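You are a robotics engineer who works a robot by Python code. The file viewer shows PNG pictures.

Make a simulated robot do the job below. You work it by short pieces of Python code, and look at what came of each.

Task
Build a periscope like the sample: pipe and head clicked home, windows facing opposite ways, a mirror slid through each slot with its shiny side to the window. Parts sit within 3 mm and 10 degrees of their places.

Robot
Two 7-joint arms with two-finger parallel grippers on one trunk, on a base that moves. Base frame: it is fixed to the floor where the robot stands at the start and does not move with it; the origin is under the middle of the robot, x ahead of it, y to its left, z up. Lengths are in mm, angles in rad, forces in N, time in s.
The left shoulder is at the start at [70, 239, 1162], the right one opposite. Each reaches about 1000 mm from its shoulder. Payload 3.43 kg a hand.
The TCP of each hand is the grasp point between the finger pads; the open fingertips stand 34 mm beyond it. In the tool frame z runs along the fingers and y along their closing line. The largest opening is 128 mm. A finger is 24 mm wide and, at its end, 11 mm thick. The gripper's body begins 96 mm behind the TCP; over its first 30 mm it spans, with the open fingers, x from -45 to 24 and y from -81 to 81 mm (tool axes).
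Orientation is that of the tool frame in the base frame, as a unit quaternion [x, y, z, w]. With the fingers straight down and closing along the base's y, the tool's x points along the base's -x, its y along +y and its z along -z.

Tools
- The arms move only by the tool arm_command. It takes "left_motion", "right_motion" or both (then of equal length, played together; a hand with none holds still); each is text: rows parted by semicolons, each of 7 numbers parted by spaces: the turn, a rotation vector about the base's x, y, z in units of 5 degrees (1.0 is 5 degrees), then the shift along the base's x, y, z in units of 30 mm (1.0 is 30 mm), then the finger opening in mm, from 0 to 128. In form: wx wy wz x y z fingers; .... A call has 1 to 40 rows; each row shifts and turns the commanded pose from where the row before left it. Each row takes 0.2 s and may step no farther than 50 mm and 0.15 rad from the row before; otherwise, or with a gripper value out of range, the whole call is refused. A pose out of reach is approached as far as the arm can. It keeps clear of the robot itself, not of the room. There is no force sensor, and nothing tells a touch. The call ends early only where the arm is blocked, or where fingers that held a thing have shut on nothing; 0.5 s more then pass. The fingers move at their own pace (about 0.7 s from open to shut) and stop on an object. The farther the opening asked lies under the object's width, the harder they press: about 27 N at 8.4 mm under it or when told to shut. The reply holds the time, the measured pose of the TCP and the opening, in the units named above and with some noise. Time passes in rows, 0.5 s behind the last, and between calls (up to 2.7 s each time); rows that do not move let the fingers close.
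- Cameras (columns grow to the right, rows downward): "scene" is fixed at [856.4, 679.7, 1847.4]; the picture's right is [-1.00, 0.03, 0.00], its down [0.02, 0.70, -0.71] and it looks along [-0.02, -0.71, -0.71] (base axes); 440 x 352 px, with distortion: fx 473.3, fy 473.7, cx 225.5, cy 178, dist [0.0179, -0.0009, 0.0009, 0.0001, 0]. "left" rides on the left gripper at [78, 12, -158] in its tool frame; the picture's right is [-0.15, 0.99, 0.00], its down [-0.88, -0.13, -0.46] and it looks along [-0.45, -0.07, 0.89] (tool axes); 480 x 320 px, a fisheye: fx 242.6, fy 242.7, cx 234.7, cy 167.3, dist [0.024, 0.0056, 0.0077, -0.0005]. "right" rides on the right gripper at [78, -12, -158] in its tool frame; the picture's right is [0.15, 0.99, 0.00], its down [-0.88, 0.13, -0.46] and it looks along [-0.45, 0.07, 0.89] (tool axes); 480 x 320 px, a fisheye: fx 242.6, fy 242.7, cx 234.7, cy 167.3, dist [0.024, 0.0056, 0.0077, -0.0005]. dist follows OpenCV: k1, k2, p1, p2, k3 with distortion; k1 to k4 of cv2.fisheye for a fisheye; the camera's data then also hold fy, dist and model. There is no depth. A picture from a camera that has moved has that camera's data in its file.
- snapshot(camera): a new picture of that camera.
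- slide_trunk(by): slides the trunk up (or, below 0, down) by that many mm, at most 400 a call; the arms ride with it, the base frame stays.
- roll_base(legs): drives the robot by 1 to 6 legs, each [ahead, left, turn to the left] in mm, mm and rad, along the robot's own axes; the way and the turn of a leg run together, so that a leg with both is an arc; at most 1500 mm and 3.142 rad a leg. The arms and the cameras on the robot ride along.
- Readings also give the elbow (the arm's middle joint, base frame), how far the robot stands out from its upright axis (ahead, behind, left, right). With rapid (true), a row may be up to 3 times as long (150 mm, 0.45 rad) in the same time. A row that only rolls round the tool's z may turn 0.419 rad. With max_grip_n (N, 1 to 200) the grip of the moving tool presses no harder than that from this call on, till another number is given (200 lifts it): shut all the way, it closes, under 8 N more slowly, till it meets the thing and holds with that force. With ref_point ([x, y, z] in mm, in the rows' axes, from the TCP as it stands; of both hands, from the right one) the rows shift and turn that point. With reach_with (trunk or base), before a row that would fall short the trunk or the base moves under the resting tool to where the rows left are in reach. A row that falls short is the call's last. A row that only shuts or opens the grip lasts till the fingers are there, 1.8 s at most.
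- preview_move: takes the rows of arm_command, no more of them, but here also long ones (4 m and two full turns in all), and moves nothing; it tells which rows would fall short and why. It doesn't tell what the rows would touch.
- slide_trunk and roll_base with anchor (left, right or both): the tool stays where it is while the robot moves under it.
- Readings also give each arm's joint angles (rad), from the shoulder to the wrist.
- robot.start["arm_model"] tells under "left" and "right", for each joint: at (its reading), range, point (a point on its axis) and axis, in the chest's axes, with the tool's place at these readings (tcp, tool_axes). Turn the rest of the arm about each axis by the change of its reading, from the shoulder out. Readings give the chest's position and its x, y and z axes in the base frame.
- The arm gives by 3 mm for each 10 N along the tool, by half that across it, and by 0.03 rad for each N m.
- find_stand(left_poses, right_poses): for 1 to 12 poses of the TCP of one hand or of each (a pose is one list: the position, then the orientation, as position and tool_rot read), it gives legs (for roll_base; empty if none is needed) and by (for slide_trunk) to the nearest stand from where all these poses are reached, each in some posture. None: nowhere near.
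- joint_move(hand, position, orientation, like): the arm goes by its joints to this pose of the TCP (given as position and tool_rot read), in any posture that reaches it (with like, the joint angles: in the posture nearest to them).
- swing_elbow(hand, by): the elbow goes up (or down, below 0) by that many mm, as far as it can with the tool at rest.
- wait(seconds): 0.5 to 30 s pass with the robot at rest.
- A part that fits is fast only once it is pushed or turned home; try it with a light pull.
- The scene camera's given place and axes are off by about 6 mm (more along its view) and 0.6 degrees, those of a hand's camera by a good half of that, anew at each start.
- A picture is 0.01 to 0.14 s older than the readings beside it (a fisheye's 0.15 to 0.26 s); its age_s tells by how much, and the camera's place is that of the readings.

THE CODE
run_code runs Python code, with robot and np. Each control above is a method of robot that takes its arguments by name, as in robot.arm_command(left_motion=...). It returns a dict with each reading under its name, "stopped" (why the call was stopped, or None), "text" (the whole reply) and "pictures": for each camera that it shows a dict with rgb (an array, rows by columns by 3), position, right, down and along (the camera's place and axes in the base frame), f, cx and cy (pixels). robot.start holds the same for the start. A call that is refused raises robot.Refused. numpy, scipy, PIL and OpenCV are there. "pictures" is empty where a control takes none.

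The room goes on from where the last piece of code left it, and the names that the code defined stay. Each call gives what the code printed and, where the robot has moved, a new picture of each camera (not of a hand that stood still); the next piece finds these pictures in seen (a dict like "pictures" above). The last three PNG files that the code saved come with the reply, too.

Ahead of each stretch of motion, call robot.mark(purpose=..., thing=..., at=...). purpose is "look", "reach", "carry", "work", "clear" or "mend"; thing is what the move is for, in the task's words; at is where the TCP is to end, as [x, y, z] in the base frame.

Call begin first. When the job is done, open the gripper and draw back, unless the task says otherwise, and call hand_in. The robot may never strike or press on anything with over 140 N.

Request:
begin()

```text
The code runs in /workdir/runs/start0.
time_s: 0.0
left_position: [589.2, 18.2, 1083.9]
left_tool_rot: [0.0, 1.0, 0.0, 0.0]
left_finger_gap: 128.0
left_joint angles: [1.805, 0.3, -1.47, 1.606, -1.342, 1.73, -1.806]
left_elbow: [476.7, 337.8, 1261.1]
right_position: [419.5, -365.6, 1022.2]
right_tool_rot: [0.0, 1.0, 0.001, -0.001]
right_finger_gap: 127.8
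right_joint angles: [-0.394, 2.15, 0.401, 2.306, -1.196, 1.182, -2.251]
right_elbow: [192.9, -591.9, 1376.5]
trunk travel left (down, up): [-642.0, 298.0]
robot x, y, heading: [-0.7, 0.0, 0.0]
stands out: [636.0, 299.0, 402.0, 680.0]
chest position: [4.3, -2.6, 1162.2]
chest axes: [[1.0, 0.0, -0.0037], [0.0, 1.0, 0.0013], [0.0037, -0.0013, 1.0]]
at 0 s; pictures: scene, right, left
```

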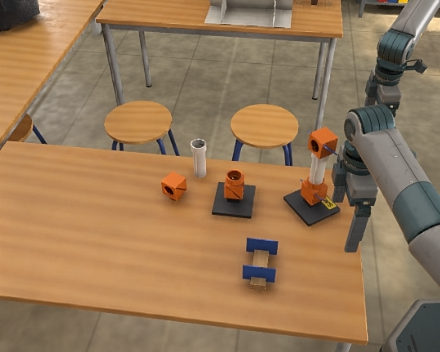

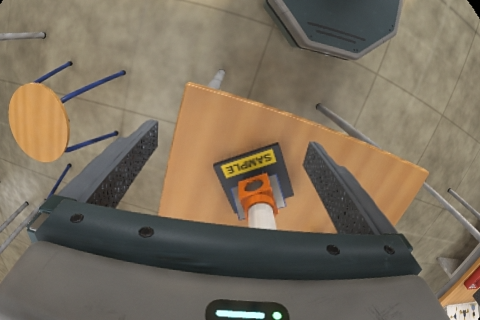

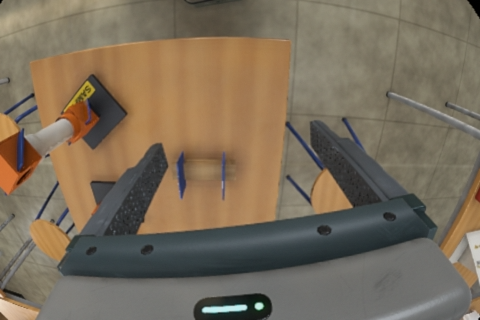

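```python
import cv2, json
from PIL import Image
S=robot.start
print(S.keys())
for k,v in S['pictures'].items():
    print(k,{a:(b if a!='rgb' else b.shape) for a,b in v.items()})
print(S['arm_model'])
def big(p,box,s,name):
    im=p['rgb'] if isinstance(p,dict) else p
    x0,y0,x1,y1=box
    c=cv2.resize(im[y0:y1,x0:x1],None,fx=s,fy=s,interpolation=cv2.INTER_CUBIC)
    Image.fromarray(c).save(name)
big(S['pictures']['scene'],(150,110,370,300),5,'a.png')
big(S['pictures']['left'],(0,40,260,240),4,'b.png')
big(S['pictures']['right'],(180,110,330,240),6,'c.png')
```

```text
dict_keys(['stopped', 'text', 'time_s', 'left_position', 'left_tool_rot', 'left_finger_gap', 'left_joint angles', 'left_elbow', 'right_position', 'right_tool_rot', 'right_finger_gap', 'right_joint angles', 'right_elbow', 'trunk travel left (down, up)', 'robot x, y, heading', 'stands out', 'chest position', 'chest axes', 'pictures', 'arm_model'])
scene {'position': array([ 856.4,  679.7, 1847.4]), 'right': array([-0.9996,  0.028 ,  0.    ]), 'down': array([ 0.0197,  0.7049, -0.709 ]), 'along': array([-0.0198, -0.7087, -0.7052]), 'f': 473.3, 'cx': 225.5, 'cy': 178.0, 'fy': 473.7, 'dist': array([ 0.0179, -0.0009,  0.0009,  0.0001,  0.    ]), 'model': 'radial', 'age_s': 0.024, 'rgb': (352, 440, 3)}
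right {'position': array([ 340.8, -377.3, 1180. ]), 'right': array([-0.1476,  0.9891,  0.0024]), 'down': array([0.8814, 0.1304, 0.4539]), 'along': array([ 0.4486,  0.0691, -0.891 ]), 'f': 242.6, 'cx': 234.7, 'cy': 167.3, 'fy': 242.7, 'dist': array([ 0.024 ,  0.0056,  0.0077, -0.0005]), 'model': 'fisheye', 'age_s': 0.23, 'rgb': (320, 480, 3)}
left {'position': array([ 512.6,   29.1, 1243.2]), 'right': array([ 1.458e-01,  9.893e-01, -5.000e-04]), 'down': array([ 0.881 , -0.1297,  0.4549]), 'along': array([ 0.45  , -0.0668, -0.8905]), 'f': 242.6, 'cx': 234.7, 'cy': 167.3, 'fy': 242.7, 'dist': array([ 0.024 ,  0.0056,  0.0077, -0.0005]), 'model': 'fisheye', 'age_s': 0.193, 'rgb': (320, 480, 3)}
{'left': {'at': [1.80415, 0.29967, -1.46869, 1.6057, -1.34216, 1.72962, -1.80607], 'range': [[-1.15192, 2.96706], [-0.40143, 2.56563], [-2.56563, 2.56563], [0.03491, 2.51327], [-2.86234, 2.86234], [-2.00713, 2.00713], [-3.00197, 3.00197]], 'point': [[65.7, 164.8, 0.4], [65.7, 241.0, 0.3], [185.1, 279.0, 29.1], [472.1, 336.5, 101.8], [527.4, 241.7, 126.6], [579.8, 22.0, 163.6], [580.2, 21.9, 108.6]], 'axis': [[0.0, -1.0, 0.0013], [-0.2348, 0.0013, 0.972], [-0.9287, -0.2954, -0.224], [0.2629, -0.0987, -0.9598], [-0.2289, 0.96, -0.1614], [0.9725, 0.233, 0.0063], [-0.0068, 0.0017, 1.0]], 'slides': [False, False, False, False, False, False, False], 'tcp': [581.4, 21.6, -72.4], 'tool_axes': [[-1.0, 0.0002, -0.0068], [0.0002, 1.0, -0.0017], [0.0068, -0.0017, -1.0]]}, 'right': {'at': [-0.39427, 2.15042, 0.40212, 2.30593, -1.19573, 1.18211, -2.2506], 'range': [[-1.15192, 2.96706], [-0.40143, 2.56563], [-2.56563, 2.56563], [0.03491, 2.51327], [-2.86234, 2.86234], [-2.00713, 2.00713], [-3.00197, 3.00197]], 'point': [[65.7, -161.7, 0.8], [65.7, -237.9, 0.9], [92.5, -345.3, 66.1], [186.9, -589.0,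 216.8], [276.2, -527.1, 187.5], [409.8, -362.4, 101.5], [410.2, -362.4, 46.5]], 'axis': [[0.0, -1.0, 0.0013], [-0.9247, 0.0005, 0.3807], [0.2085, -0.836, 0.5075], [-0.0687, 0.5051, 0.8603], [0.5838, 0.7196, -0.3759], [-0.7779, 0.6284, -0.0052], [0.0062, -0.0007, -1.0]], 'slides': [False, False, False, False, False, False, False], 'tcp': [411.3, -362.5, -134.5], 'tool_axes': [[-1.0, -0.0004, -0.0062], [-0.0004, 1.0, -0.0007], [0.0062, -0.0007, -1.0]]}}
at 0 s; pictures: a.png, b.png, c.png
```

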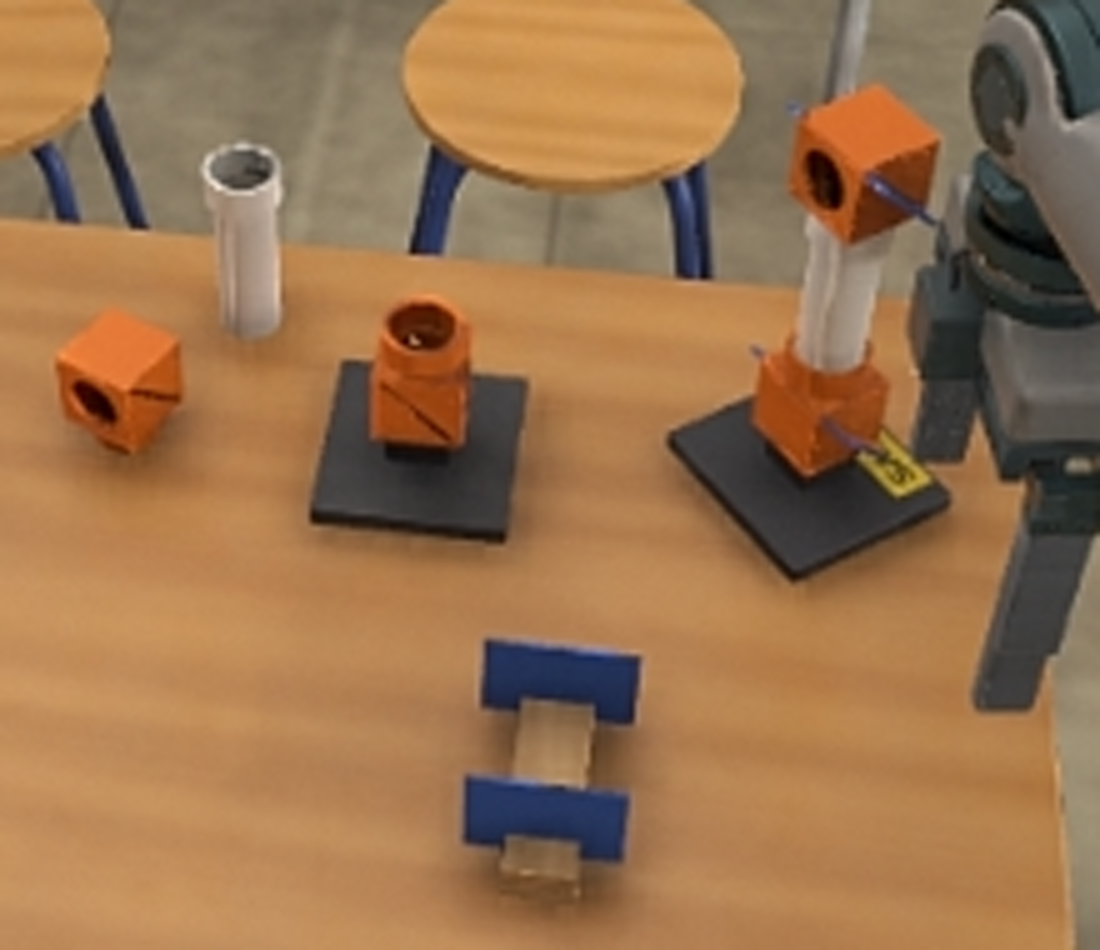

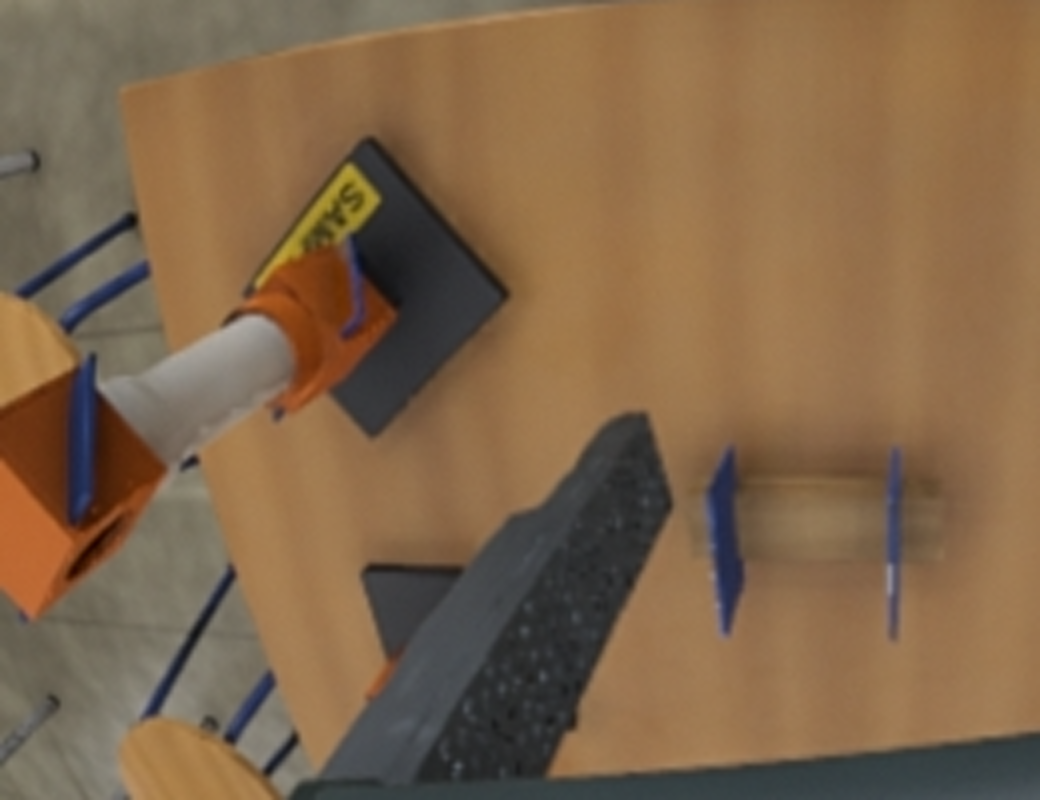

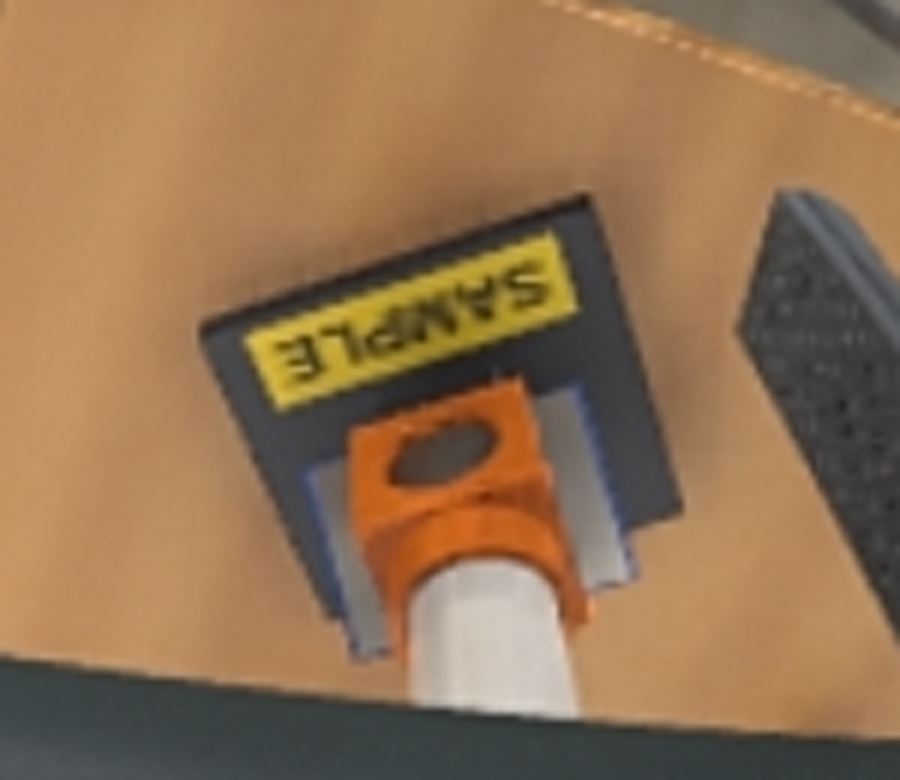

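```python
from scipy.spatial.transform import Rotation as Rot
from scipy.optimize import least_squares
def camR(p): return np.array([p['right'],p['down'],p['along']])
def proj(p,X):
    X=np.atleast_2d(np.array(X,float)); c=(X-p['position'])@camR(p).T
    d=p['dist']
    if p['model']=='fisheye':
        r=np.hypot(c[:,0],c[:,1]); th=np.arctan2(r,c[:,2])
        td=th*(1+d[0]*th**2+d[1]*th**4+d[2]*th**6+d[3]*th**8)
        s=td/np.maximum(r,1e-9); x=c[:,0]*s;y=c[:,1]*s
    else:
        a=c[:,0]/c[:,2];b=c[:,1]/c[:,2];r2=a*a+b*b
        k=1+d[0]*r2+d[1]*r2**2+d[4]*r2**3
        x=a*k+2*d[2]*a*b+d[3]*(r2+2*a*a); y=b*k+d[2]*(r2+2*b*b)+2*d[3]*a*b
    return np.stack([p['f']*x+p['cx'],p['fy']*y+p['cy']],1)
def ray(p,uv):
    K=np.array([[p['f'],0,p['cx']],[0,p['fy'],p['cy']],[0,0,1.]])
    uv=np.array(uv,float).reshape(-1,1,2); d=np.array(p['dist'],float)
    if p['model']=='fisheye':
        x=(uv[:,0,0]-p['cx'])/p['f'];y=(uv[:,0,1]-p['cy'])/p['fy'];td=np.hypot(x,y);th=td.copy()
        for i in range(20):
            th=th-(th*(1+d[0]*th**2+d[1]*th**4+d[2]*th**6+d[3]*th**8)-td)/(1+3*d[0]*th**2+5*d[1]*th**4+7*d[2]*th**6+9*d[3]*th**8)
        s=np.sin(th)/np.maximum(td,1e-9); v=np.stack([x*s,y*s,np.cos(th)],1)
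    else:
        n=cv2.undistortPoints(uv,K,d)[:,0]; v=np.c_[n,np.ones(len(n))]; v/=np.linalg.norm(v,axis=1)[:,None]
    v=v@camR(p)
    return v[0] if len(v)==1 else v
def onz(p,uv,z):
    v=ray(p,uv); 
    if v.ndim==1: return p['position']+v*(z-p['position'][2])/v[2]
    return p['position']+v*((z-p['position'][2])/v[:,2])[:,None]
def tri(obs):
    A=np.zeros((3,3));b=np.zeros(3)
    for p,uv in obs:
        v=ray(p,uv);M=np.eye(3)-np.outer(v,v);A+=M;b+=M@p['position']
    X=np.linalg.solve(A,b)
    return X,[np.round(proj(p,X)[0]-uv,1) for p,uv in obs]
def snap(cam,n=6):
    ps=[robot.snapshot(camera=cam)['pictures'][cam] for i in range(n)]
    p=dict(ps[-1]); p['rgb']=np.clip(np.mean([q['rgb'].astype(float) for q in ps],0)+.5,0,255).astype(np.uint8)
    for k in ['position','right','down','along']: p[k]=np.mean([q[k] for q in ps],0)
    return p
def big(p,box,s,name,pts=None,lines=None,gam=1.0,grid=True):
    im=p['rgb'] if isinstance(p,dict) else p
    x0,y0,x1,y1=box
    c=cv2.resize(im[y0:y1,x0:x1],None,fx=s,fy=s,interpolation=cv2.INTER_CUBIC)
    if gam!=1: c=(255*(c/255.)**gam).astype(np.uint8)
    c=np.ascontiguousarray(c)
    T=lambda u:(int(round((u[0]-x0+.5)*s-.5)),int(round((u[1]-y0+.5)*s-.5)))
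    if grid:
        st=10 if s>=5 else 20
        for x in range((x0//st+1)*st,x1,st):
            q=T((x,y0));cv2.line(c,(q[0],0),(q[0],8),(255,255,0),1);cv2.putText(c,str(x),(q[0]-12,20),0,.38,(255,255,0),1)
        for y in range((y0//st+1)*st,y1,st):
            q=T((x0,y));cv2.line(c,(0,q[1]),(8,q[1]),(255,255,0),1);cv2.putText(c,str(y),(10,q[1]+4),0,.38,(255,255,0),1)
    if pts is not None:
        for u in pts: cv2.circle(c,T(u),2,(0,255,0),-1)
    if lines is not None:
        for L in lines:
            for a,b in zip(L[:-1],L[1:]): cv2.line(c,T(a),T(b),(0,255,0),1,cv2.LINE_AA)
    Image.fromarray(c).save(name)
np.set_printoptions(precision=2,suppress=True,linewidth=150)
sc0=snap('scene',12); l0=snap('left',8); r0=snap('right',8)
print(robot.snapshot(camera='scene')['text'])
big(sc0,(155,130,265,225),10,'a.png')
big(sc0,(275,120,350,230),10,'b.png')
big(sc0,(230,225,295,300),12,'c.png')
```

```text
taken
at 0 s; pictures: a.png, b.png, c.png
```

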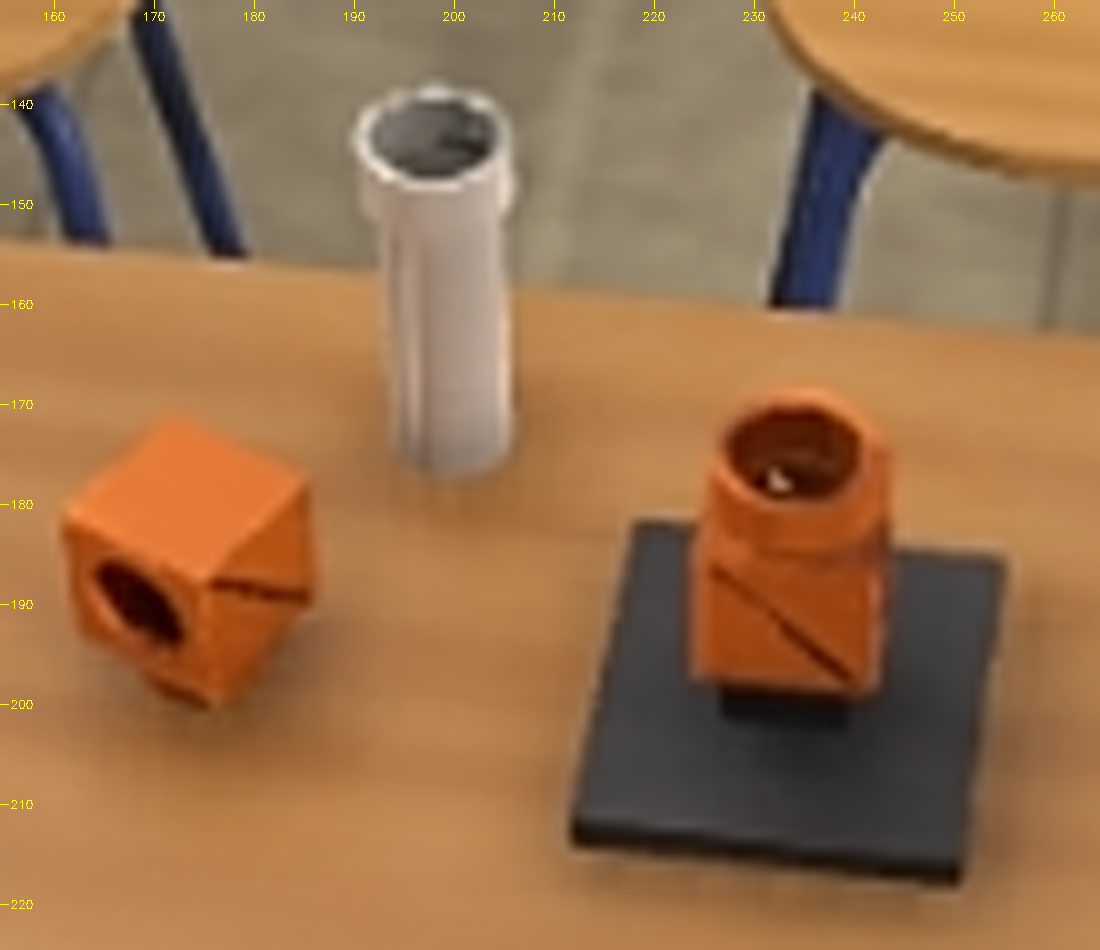

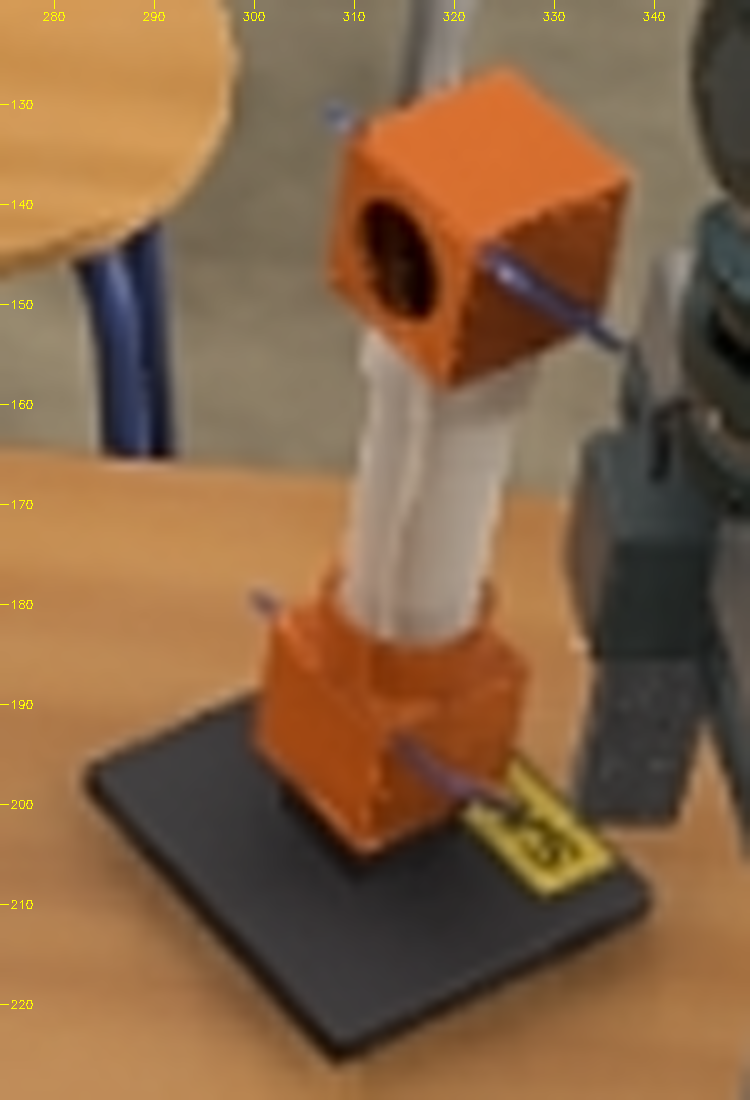

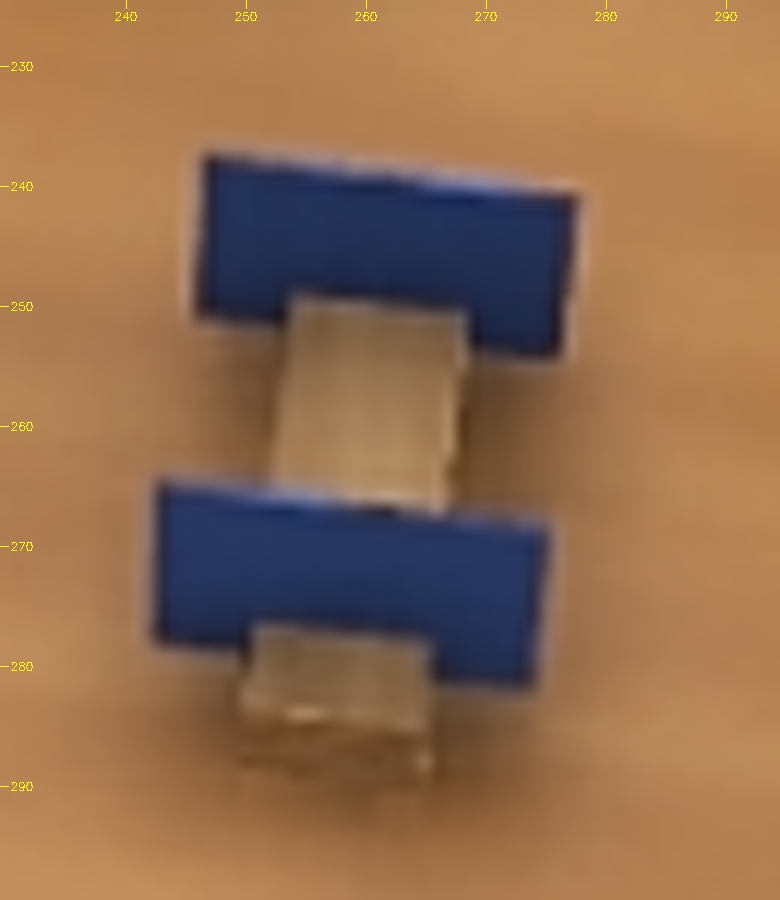

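```python
big(l0,(0,65,140,205),8,'a.png')
big(l0,(160,135,250,215),12,'b.png')
big(r0,(200,130,310,235),10,'c.png')
```

```text
at 0 s; pictures: a.png, b.png, c.png
```

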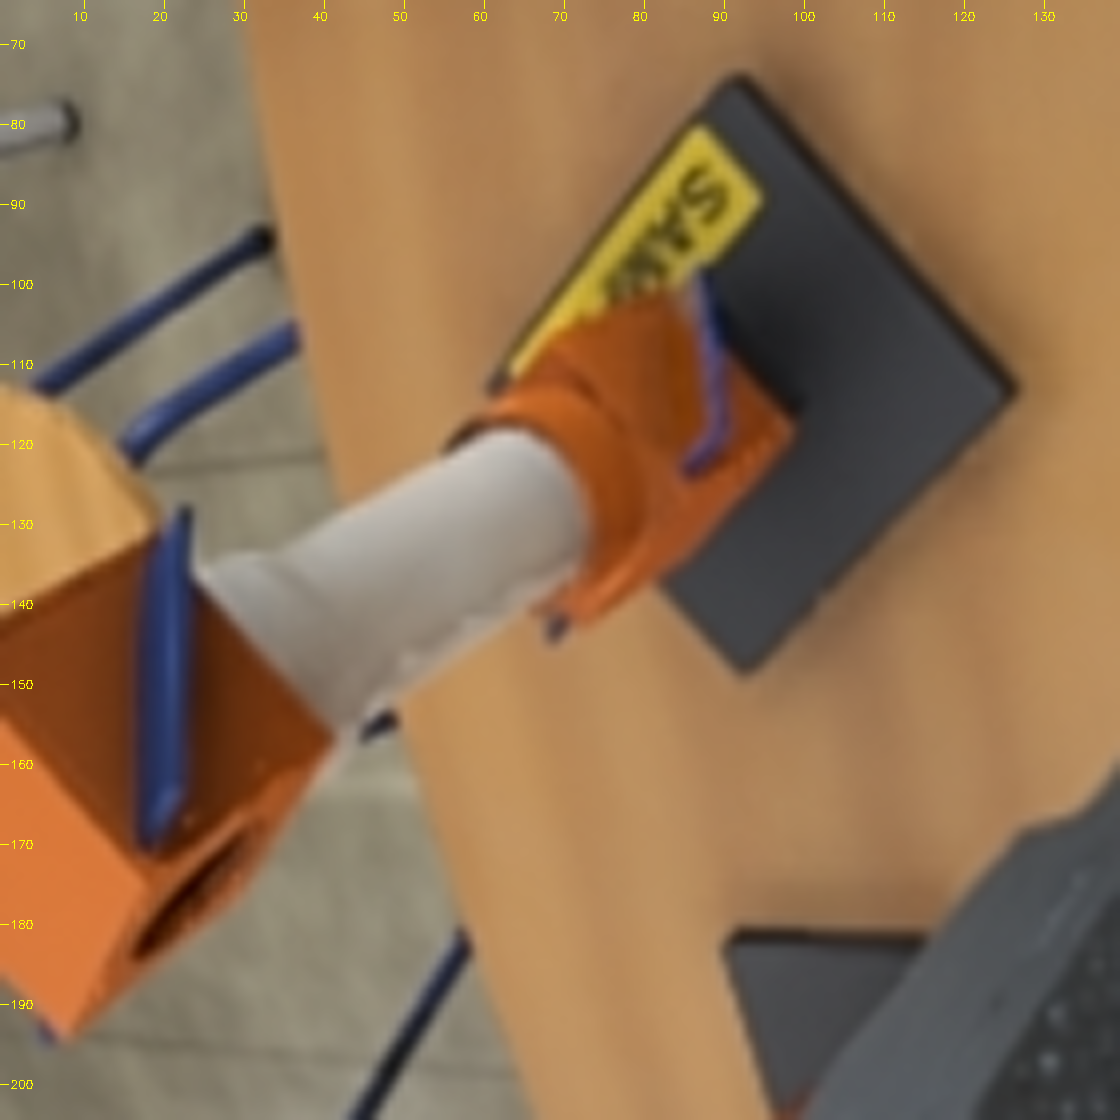

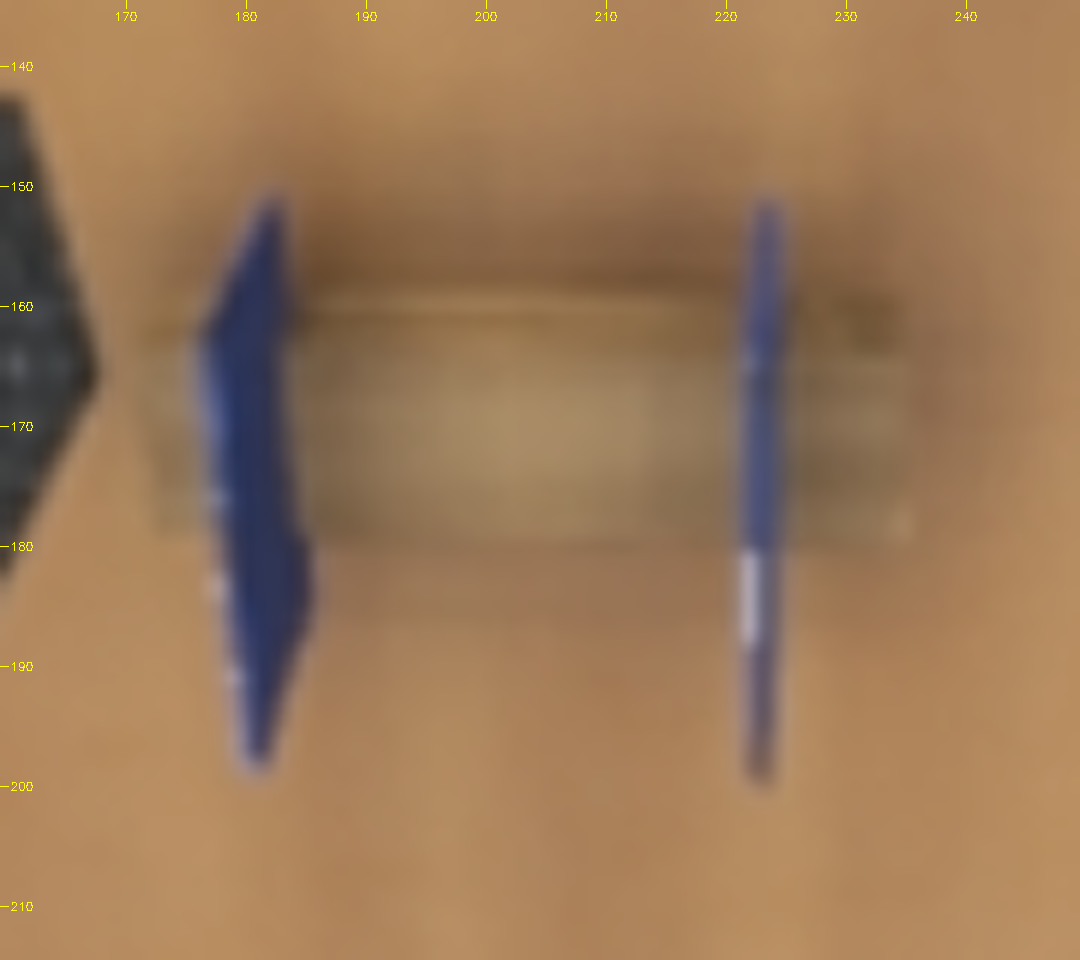

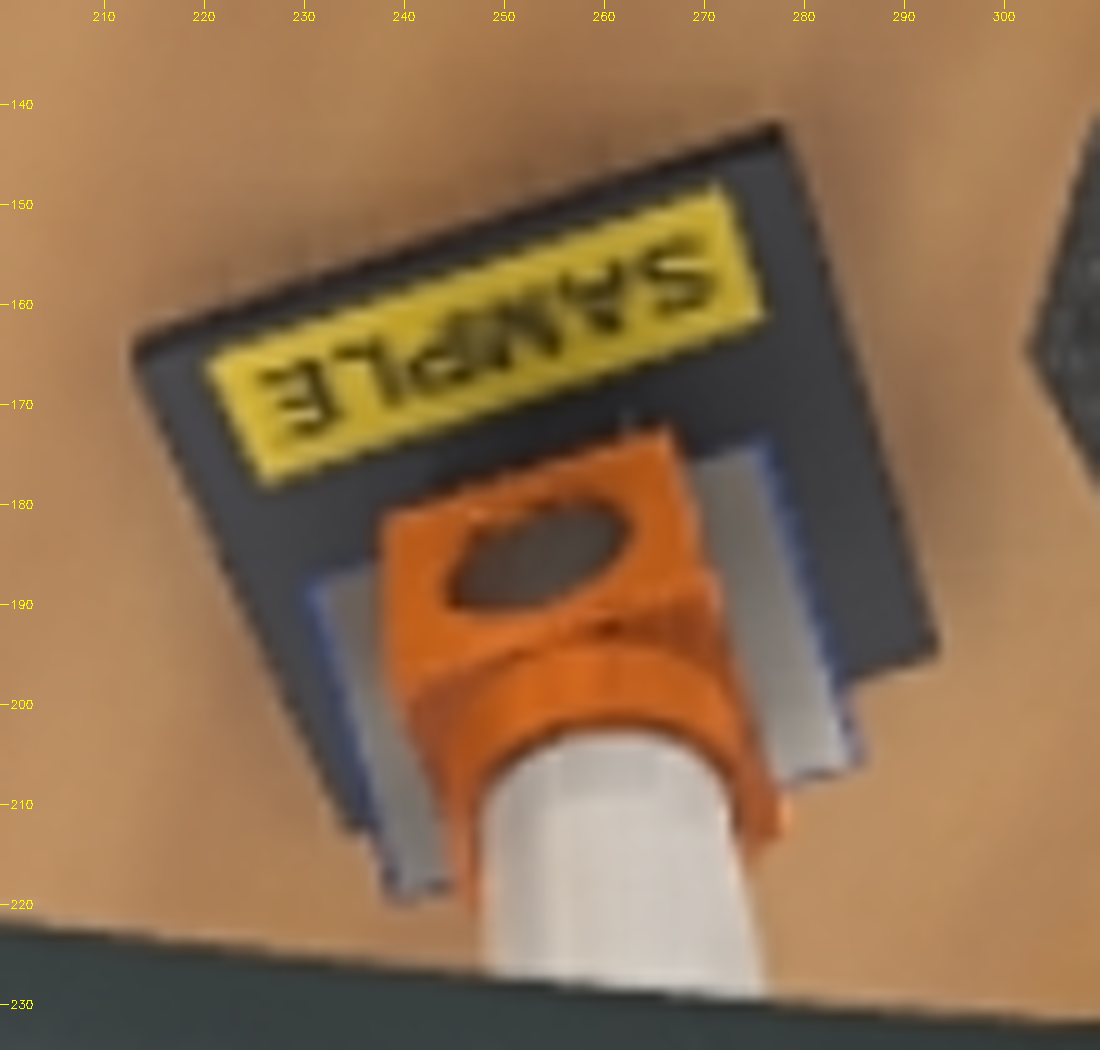

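```python
for n,o in dict(A=[(sc0,(339.7,209)),(l0,(91.3,74.5)),(r0,(278,143.7))],
 B=[(sc0,(308.5,223.5)),(l0,(125,113.5)),(r0,(293.5,194.7))],
 C=[(sc0,(283.2,197)),(l0,(92.5,148.9)),(r0,(234.5,213))],
 D=[(l0,(60.3,112.5)),(r0,(212.8,165.5))],
 tab=[(l0,(30.3,62)),(r0,(187,82))],
 m1a=[(sc0,(278,240.5)),(l0,(176.7,162.5))],m1b=[(sc0,(246.3,237)),(l0,(181,198.5))],
 m1c=[(sc0,(276.3,254.5)),(l0,(182.7,151))],m1d=[(sc0,(245.7,251)),(l0,(185.7,185))],
 m2a=[(sc0,(275.5,268)),(l0,(223,164))],m2b=[(sc0,(242.5,264.3)),(l0,(222.8,200))],m2c=[(sc0,(274.3,282)),(l0,(223.5,151))],
 hd1=[(sc0,(321.7,143.3)),(l0,(18,175.3))],hd2=[(sc0,(309.8,133)),(l0,(8,194.5))],hd3=[(sc0,(319,158.5)),(l0,(41.5,156.7))],
 lb=[(sc0,(311.3,205)),(l0,(99,118))],
 bp=[(sc0,(255.3,185.3)),(l0,(90.3,182.5))]).items():
    print(n,*tri(o))
```

```text
A [ 487.35 -271.58  765.36] [array([-1.9, -1.6]), array([ 1.3, -2. ]), array([ 1. , -0.9])]
B [ 590.04 -214.48  768.7 ] [array([-1.4, -1.7]), array([ 1.3, -1. ]), array([ 0.9, -1.1])]
C [ 652.68 -326.9   767.97] [array([-1.5, -2.4]), array([ 1.4, -1.4]), array([ 1.5, -1.3])]
D [ 549.64 -387.25  771.03] [array([ 0. , -0.2]), array([-0.1,  0.3])]
tab [ 404.63 -452.31  753.13] [array([ 0.1, -0.9]), array([-0.6,  1.2])]
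m1a [ 694.23 -109.04  825.05] [array([-0.8, -1.3]), array([ 1.4, -1.5])]
m1b [ 778.57 -122.71  824.79] [array([-0.5, -1. ]), array([ 1., -1.])]
m1c [ 695.22 -108.62  763.69] [array([-1.1, -1.6]), array([ 1.6, -1.9])]
m1d [ 779.6  -121.97  765.21] [array([-0.9, -1.6]), array([ 1.5, -1.6])]
m2a [710.55 -20.53 825.02] [array([-1. , -1.2]), array([ 1.3, -1.6])]
m2b [794.24 -35.34 823.58] [array([-0.8, -1.2]), array([ 1.2, -1.3])]
m2c [709.88 -21.52 760.26] [array([-1.3, -1.5]), array([ 1.4, -1.9])]
hd1 [ 582.07 -242.35 1051.84] [array([ 0.2, -0.8]), array([ 1.6, -0.2])]
hd2 [ 605.8  -285.51 1051.53] [array([ 0.3, -0.9]), array([ 1.8, -0.2])]
hd3 [ 581.28 -245.41  997.91] [array([ 0.1, -1.3]), array([ 2.3, -0.7])]
lb [ 578.93 -253.28  807.37] [array([-0.8, -1.8]), array([ 2.2, -1.8])]
bp [ 733.77 -362.7   781.36] [array([-0.2, -1.4]), array([ 1.5, -0.9])]
at 0 s; pictures: none, as the robot has not moved
```

```python
zt=757
print('table scene',onz(sc0,[(367,338),(360,252),(7,141),(0,296),(290,166)],zt))
print('table left',onz(l0,[(30.3,62),(291,40),(277,218)],zt))
print('table right',onz(r0,[(187,82),(429,171)],zt))
print('legs right',onz(r0,[(221,72),(320,105)],0))
print('stools',onz(sc0,[(139,120),(265,124)],460),onz(r0,[(38,122)],460),onz(l0,[(345,195)],460))
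for z in (200,300): print('base',z,onz(r0,[(264,0),(300,45),(352,59),(396,33),(404,0)],z),onz(sc0,[(380,346),(415,300),(440,298)],z))
print('pipe',onz(sc0,(199.7,173),zt),'plate',onz(sc0,[(218,181.7),(255.3,185.3),(250.8,216),(211.7,212)],zt+10))
print('head',onz(sc0,[(172,171),(185.7,177.7),(175,187.5),(160.7,181)],zt+72))
big(sc0,(0,0,440,352),3,'a.png');big(r0,(0,0,480,320),2.5,'b.png');big(l0,(0,0,480,320),2.5,'c.png')
```

```text
table scene [[ 497.29  144.17  757.  ]
 [ 455.13 -110.31  757.  ]
 [1592.11 -623.27  757.  ]
 [1424.45    1.83  757.  ]
 [ 608.13 -467.05  757.  ]]
table left [[ 407.53 -449.72  757.  ]
 [ 501.17  140.43  757.  ]
 [ 919.77   79.37  757.  ]]
table right [[ 401.86 -450.75  757.  ]
 [ 493.45  133.38  757.  ]]
legs right [[ 443.07 -424.85    0.  ]
 [ 518.9    91.81    0.  ]]
stools [[ 1216.19 -1115.32   460.  ]
 [  622.08 -1068.43   460.  ]] [  622.16 -1085.48   460.  ] [1102.65  404.38  460.  ]
base 200 [[ 115.48 -296.41  200.  ]
 [ 263.7  -127.08  200.  ]
 [ 263.49  106.46  200.  ]
 [  86.36  293.73  200.  ]
 [ -74.69  302.59  200.  ]] [[ 274.26  -97.93  200.  ]
 [  88.92 -280.6   200.  ]
 [ -11.33 -287.1   200.  ]]
base 300 [[ 138.48 -304.66  300.  ]
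 [ 271.56 -152.61  300.  ]
 [ 271.38   57.1   300.  ]
 [ 112.33  225.25  300.  ]
 [ -32.29  233.21  300.  ]] [[ 309.59  -50.73  300.  ]
 [ 135.51 -222.31  300.  ]
 [  41.35 -228.41  300.  ]]
pipe [ 910.29 -441.88  757.  ] plate [[ 850.61 -389.91  767.  ]
 [ 732.05 -370.46  767.  ]
 [ 754.84 -242.8   767.  ]
 [ 871.77 -261.9   767.  ]]
head [[ 992.56 -379.12  829.  ]
 [ 949.22 -348.47  829.  ]
 [ 979.88 -307.77  829.  ]
 [1024.5  -336.41  829.  ]]
at 0 s; pictures: a.png, b.png, c.png
```

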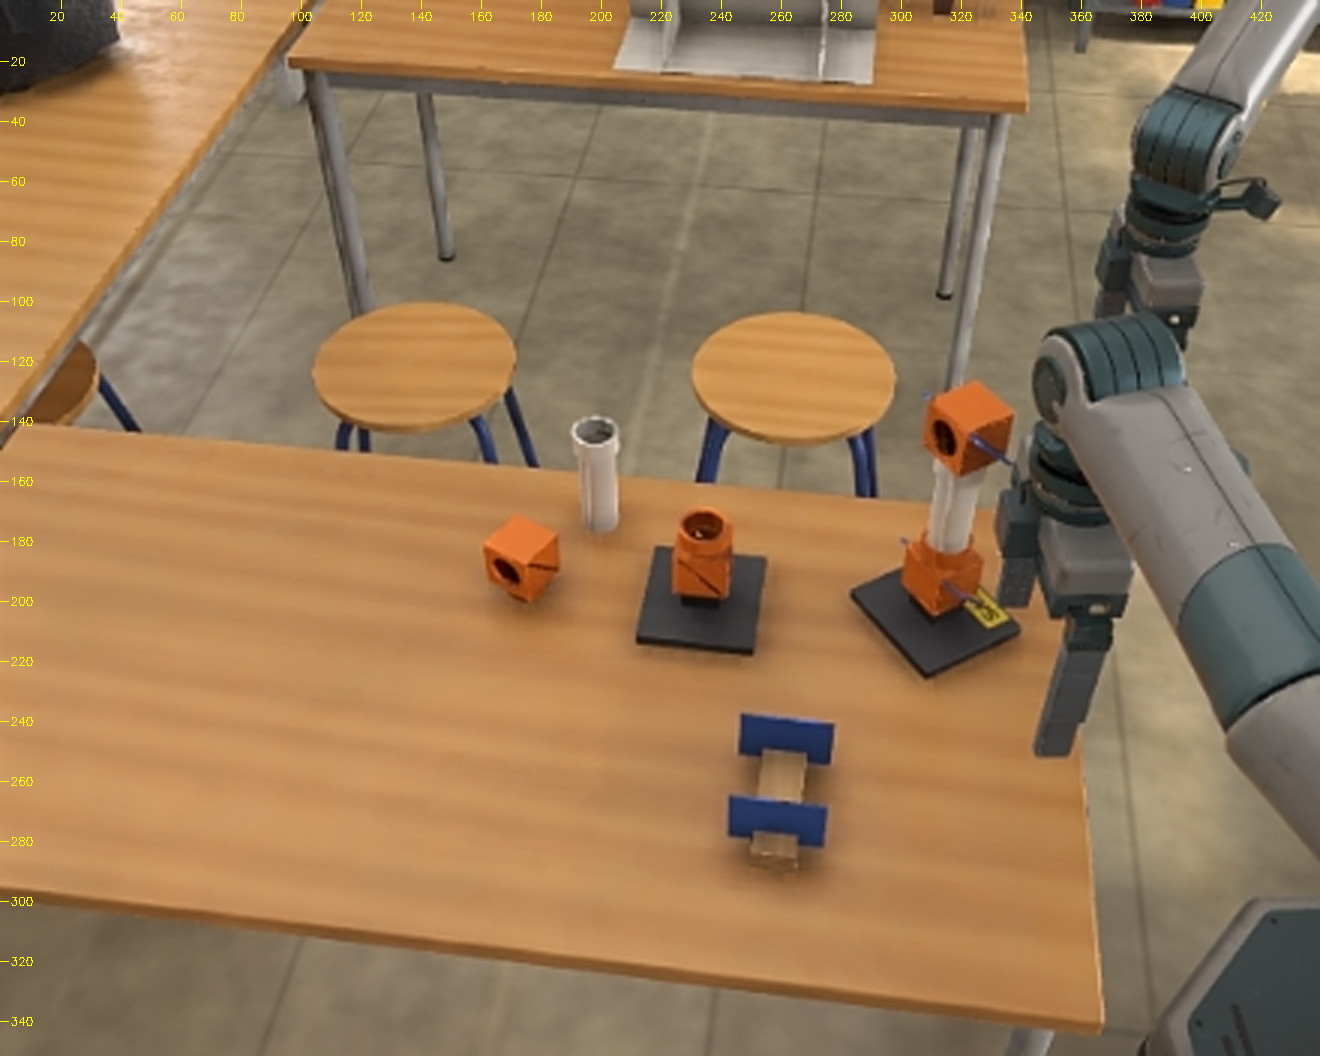

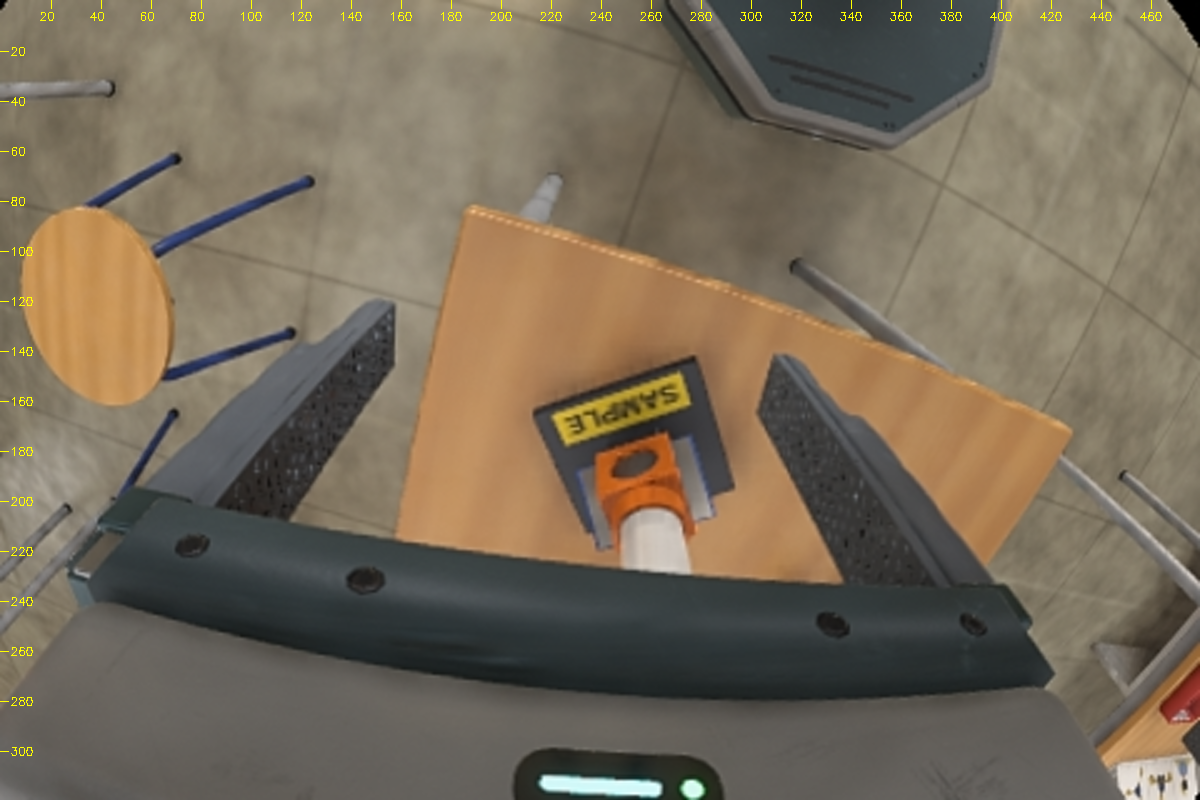

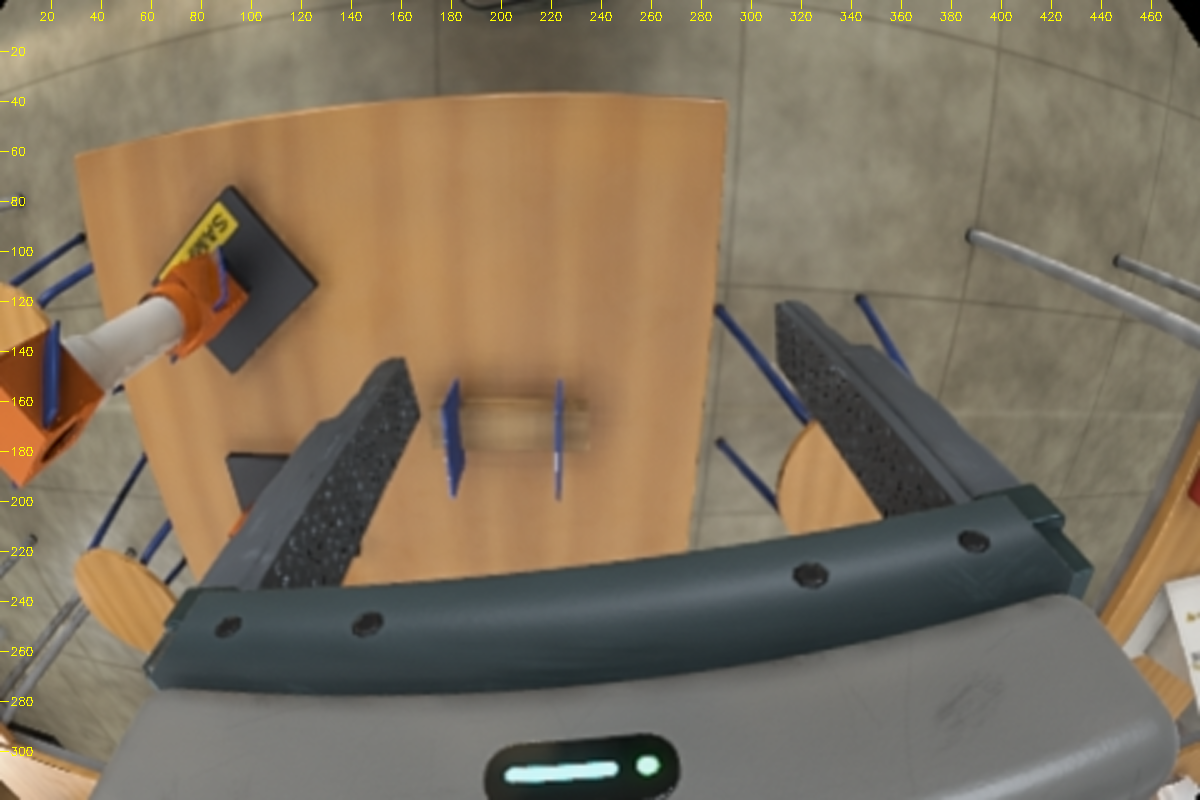

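```python
AM=S['arm_model']
def Rz(d): return Rot.from_euler('z',d,degrees=True).as_matrix()
def Ry(d): return Rot.from_euler('y',d,degrees=True).as_matrix()
def Rx(d): return Rot.from_euler('x',d,degrees=True).as_matrix()
D0=np.diag([-1.,1,-1])
def fk(h,q):
    m=AM[h];R=np.eye(3);t=np.zeros(3);P=[]
    for i in range(7):
        a=np.array(m['axis'][i]);a/=np.linalg.norm(a);p=np.array(m['point'][i])
        P.append(R@p+t)
        Ri=Rot.from_rotvec(a*(q[i]-m['at'][i])).as_matrix()
        t=t+R@(p-Ri@p);R=R@Ri
    return R@np.array(m['tcp'])+t,R@np.array(m['tool_axes']).T,np.array(P)
def ik(h,p,R,q0,w=0.02):
    rg=np.array(AM[h]['range']);mid=rg.mean(1);half=(rg[:,1]-rg[:,0])/2
    def f(q):
        a,B,_=fk(h,q)
        return np.r_[(a-p)/10,Rot.from_matrix(B@R.T).as_rotvec()*30,w*(q-q0)*3,w*3*((q-mid)/half)**5]
    s=least_squares(f,np.clip(q0,rg[:,0]+.01,rg[:,1]-.01),bounds=(rg[:,0],rg[:,1]),max_nfev=60)
    return s.x,np.linalg.norm(s.fun[:6])*10
TO=np.array([452,-155,0.]);TR=Rz(-9)
W=lambda p:TO+TR@np.array(p,float)
Tb=lambda p:TR.T@(np.array(p,float)-TO)
def pose(p,R): return list(map(float,p))+list(map(float,Rot.from_matrix(R).as_quat()))
for e in (0.035,0.3,0.6,0.9,2.5):
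    q=np.array(AM['right']['at']);q[3]=e;P=fk('right',q)[2];print(e,np.linalg.norm(P[5]-P[1]))
rp=[pose([987,-343,825],Rz(57)@D0),pose([910,-442,890],Rz(53)@D0),pose([802,-316,1040],Rz(-9)@D0)]
print(robot.find_stand(right_poses=rp))
rp=[pose([1060,-343,825],Rz(57)@D0)]
print(robot.find_stand(right_poses=rp,left_poses=[pose([1100,0,825],D0)]))
```

```text
0.035 765.9432465434728
0.3 766.213703187197
0.6 750.5524208688922
0.9 718.2992002734765
2.5 315.48098361643986
{'stopped': None, 'text': 'legs: [[225.0, -75.0, 0.0], [0.0, 0.0, 0.524]]\nby: 0.0', 'legs': [[225.0, -75.0, 0.0], [0.0, 0.0, 0.524]], 'by': 0.0, 'pictures': {}}
{'stopped': None, 'text': 'legs: [[750.0, -600.0, 0.0], [0.0, 0.0, 0.524]]\nby: 0.0', 'legs': [[750.0, -600.0, 0.0], [0.0, 0.0, 0.524]], 'by': 0.0, 'pictures': {}}
at 0 s; pictures: scene
```

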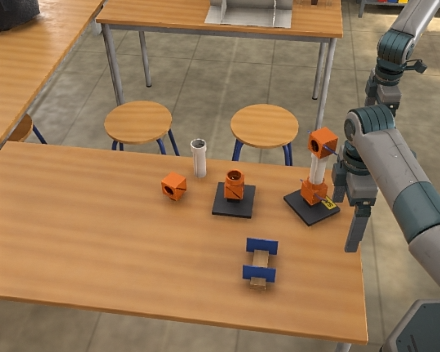

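```python
def rows_between(poses,g):
    out=[]
    for (p0,R0),(p1,R1) in zip(poses[:-1],poses[1:]):
        w=Rot.from_matrix(R1@R0.T).as_rotvec(degrees=True)/5;d=(np.array(p1)-np.array(p0))/30
        out.append(' '.join('%.5f'%v for v in [*w,*d,g]))
    return '; '.join(out)
def mR(d,u,phi):
    d=np.array(d,float);u=np.array(u,float);u/=np.linalg.norm(u);s,c=np.sin(np.radians(phi)),np.cos(np.radians(phi))
    z=s*d-c*u;x=c*d+s*u
    return np.array([x,np.cross(z,x),z]).T
st=np.array([-220,-10,0.]);hd=0
rel=lambda p,R:(Rz(-hd)@(np.array(p,float)-st),Rz(-hd)@R)
seqR=[(S['right_position'],D0)]+[rel(*a) for a in [((250,-370,1130),D0),((497,-212,1000),Rz(62)@D0),((497,-212,895),Rz(62)@D0),((497,-212,1040),Rz(62)@D0),((371,-104,1040),D0),((371,-104,990),D0),((371,-104,1060),D0),((558,-102,1040),Rz(66)@D0),((558,-102,825),Rz(66)@D0),((520,-102,1090),Rz(40)@D0),((371,-104,1090),D0),((371,-104,1040),D0)]]
print(robot.preview_move(right_motion=rows_between(seqR,60))['text'])
phi=55
G=mR((1,0,0),(0,0,1),phi);L1=mR((0,-1,0),(1,0,1),phi);L2=mR((0,-1,0),(-1,0,-1),phi)
for sg in (1,-1):
  seqL=[(S['left_position'],D0)]+[rel(*a) for a in [((280,100,1000),Ry(-30)@Rz(90*sg)@D0),((190,83,880),G),((225,83,815),G),((225,83,880),G),((385,0,850),L1),((385,-80,850),L1),((385,0,880),L1),((190,173,880),G),((225,173,815),G),((225,173,900),G),((360,0,1015),L2),((360,-80,1015),L2)]]
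  print(sg,robot.preview_move(left_motion=rows_between(seqL,60))['text'])
CH=np.array(S['chest position']);CA=np.array(S['chest axes'])
def simulate(h,seq,q,ch=CH,ca=CA):
    for (p0,R0),(p1,R1) in zip(seq[:-1],seq[1:]):
        rv=Rot.from_matrix(R1@R0.T).as_rotvec()
        for t in np.linspace(0,1,6)[1:]:
            p=np.array(p0)*(1-t)+np.array(p1)*t;R=Rot.from_rotvec(rv*t).as_matrix()@R0
            q,e=ik(h,ca@(p-ch),ca@R,q)
        P=fk(h,q)[2]@ca+ch
        print(np.round(p1+st),q,'%.1f'%e,'elb',np.round(P[3]+st),'wr',np.round(P[5]+st))
simulate('right',seqR,np.array(S['right_joint angles']))
print();simulate('left',seqL,np.array(S['left_joint angles']))
```

```text
right hand would fall short: row 2, 3, 4, 5, 6, 7, 8, 9, 10, 11, 12 (row 2: joint 1, 7 at its end (1 is at the shoulder); short by 101.0 mm and 0.349 rad; another posture of the arm reaches the last pose; with reach_with the robot looks for a place from which the rows are in reach)
1 left hand would fall short: row 2, 3, 4, 5, 8, 9, 10, 11, 12 (row 2: joint 4 at its end (1 is at the shoulder); short by 129.0 mm and 1.379 rad; another posture of the arm reaches the last pose; with reach_with the robot looks for a place from which the rows are in reach)
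-1 left hand would fall short: row 2, 3, 4, 5, 6, 7, 8, 9, 10, 11, 12 (row 2: joint 4 at its end (1 is at the shoulder); short by 117.0 mm and 1.239 rad; another posture of the arm reaches the last pose; with reach_with the robot looks for a place from which the rows are in reach)
[ 250. -370. 1130.] [-0.46  2.19  0.7   2.03 -1.02  1.45 -2.36] 0.0 elb [  -9. -587. 1390.] wr [ 250. -370. 1366.]
[ 497. -212. 1000.] [-1.15  2.57  1.11  1.7  -1.43  1.25 -3.  ] 91.9 elb [ 199. -459. 1302.] wr [ 401. -199. 1228.]
[ 497. -212.  895.] [-1.15  2.57  0.86  1.77 -1.49  0.94 -3.  ] 95.5 elb [ 199. -463. 1295.] wr [ 389. -230. 1139.]
[ 497. -212. 1040.] [-1.15  2.57  1.21  1.67 -1.41  1.36 -3.  ] 94.4 elb [ 198. -458. 1305.] wr [ 403. -192. 1265.]
[ 371. -104. 1040.] [-1.15  2.57  1.3   1.85 -1.25  1.36 -1.93] 44.8 elb [ 197. -457. 1308.] wr [ 346. -155. 1278.]
[ 371. -104.  990.] [-1.15  2.57  1.19  1.89 -1.29  1.23 -1.93] 50.7 elb [ 198. -458. 1304.] wr [ 343. -161. 1233.]
[ 371. -104. 1060.] [-1.15  2.57  1.35  1.83 -1.24  1.41 -1.94] 43.8 elb [ 197. -457. 1309.] wr [ 346. -154. 1296.]
[ 558. -102. 1040.] [-1.15  2.57  1.22  1.72 -1.45  1.16 -3.  ] 157.1 elb [ 198. -458. 1305.] wr [ 391. -183. 1264.]
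[ 558. -102.  825.] [-1.15  2.57  0.81  1.82 -1.57  0.71 -3.  ] 195.2 elb [ 199. -464. 1293.] wr [ 375. -234. 1119.]
[ 520. -102. 1090.] [-1.15  2.57  1.32  1.55 -1.24  1.34 -2.91] 112.0 elb [ 197. -457. 1308.] wr [ 425. -207. 1317.]
[ 371. -104. 1090.] [-1.15  2.57  1.42  1.8  -1.22  1.48 -1.94] 43.8 elb [ 196. -457. 1311.] wr [ 346. -154. 1324.]
[ 371. -104. 1040.] [-1.15  2.57  1.3   1.85 -1.25  1.36 -1.93] 44.8 elb [ 197. -457. 1308.] wr [ 346. -155. 1278.]

[ 280.  100. 1000.] [ 2.04  0.51 -1.95  2.43 -1.92  1.35 -2.75] 0.0 elb [ 202.  413. 1326.] wr [ 162.  100. 1204.]
[190.  83. 880.] [ 1.84 -0.4  -2.57  2.51 -2.35  1.78 -3.  ] 59.9 elb [ 231.   45. 1238.] wr [ 10.  31. 983.]
[225.  83. 815.] [ 1.82 -0.4  -2.57  2.51 -2.36  1.76 -3.  ] 64.3 elb [ 232.   45. 1230.] wr [  6.  31. 979.]
[225.  83. 880.] [ 1.97 -0.4  -2.57  2.51 -2.36  1.63 -3.  ] 53.8 elb [ 218.   45. 1287.] wr [  32.   31. 1005.]
[385.   0. 850.] [ 1.43 -0.17 -2.39  0.03 -2.86 -1.91 -3.  ] 366.7 elb [ 261.  133. 1082.] wr [ 595.   89. 1051.]
[385. -80. 850.] [ 1.45 -0.33 -2.53  0.03 -2.86 -1.73 -3.  ] 346.0 elb [ 244.   73. 1089.] wr [ 567.  -23. 1069.]
[385.   0. 880.] [ 1.47 -0.16 -2.32  0.03 -2.86 -1.97 -3.  ] 357.6 elb [ 265.  137. 1096.] wr [ 600.   99. 1075.]
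[190. 173. 880.] [ 1.37  0.17 -2.57  0.03 -2.86 -1.57 -3.  ] 586.7 elb [ 261.  283. 1051.] wr [ 589.  351. 1003.]
[225. 173. 815.] [ 1.22  0.15 -2.57  0.03 -2.86 -1.3  -3.  ] 556.4 elb [240. 274. 989.] wr [558. 336. 891.]
[225. 173. 900.] [ 1.43  0.17 -2.57  0.03 -2.86 -1.58 -3.  ] 564.2 elb [ 268.  282. 1076.] wr [ 598.  349. 1048.]
[ 360.    0. 1015.] [ 2.49 -0.4  -2.57  2.51 -2.15  2.01 -3.  ] 653.3 elb [ 108.   45. 1453.] wr [  86.   31. 1116.]
[ 360.  -80. 1015.] [ 2.54 -0.4  -2.57  2.51 -2.34  2.01 -3.  ] 667.1 elb [  92.   45. 1467.] wr [  88.   31. 1129.]
at 0 s; pictures: scene
```

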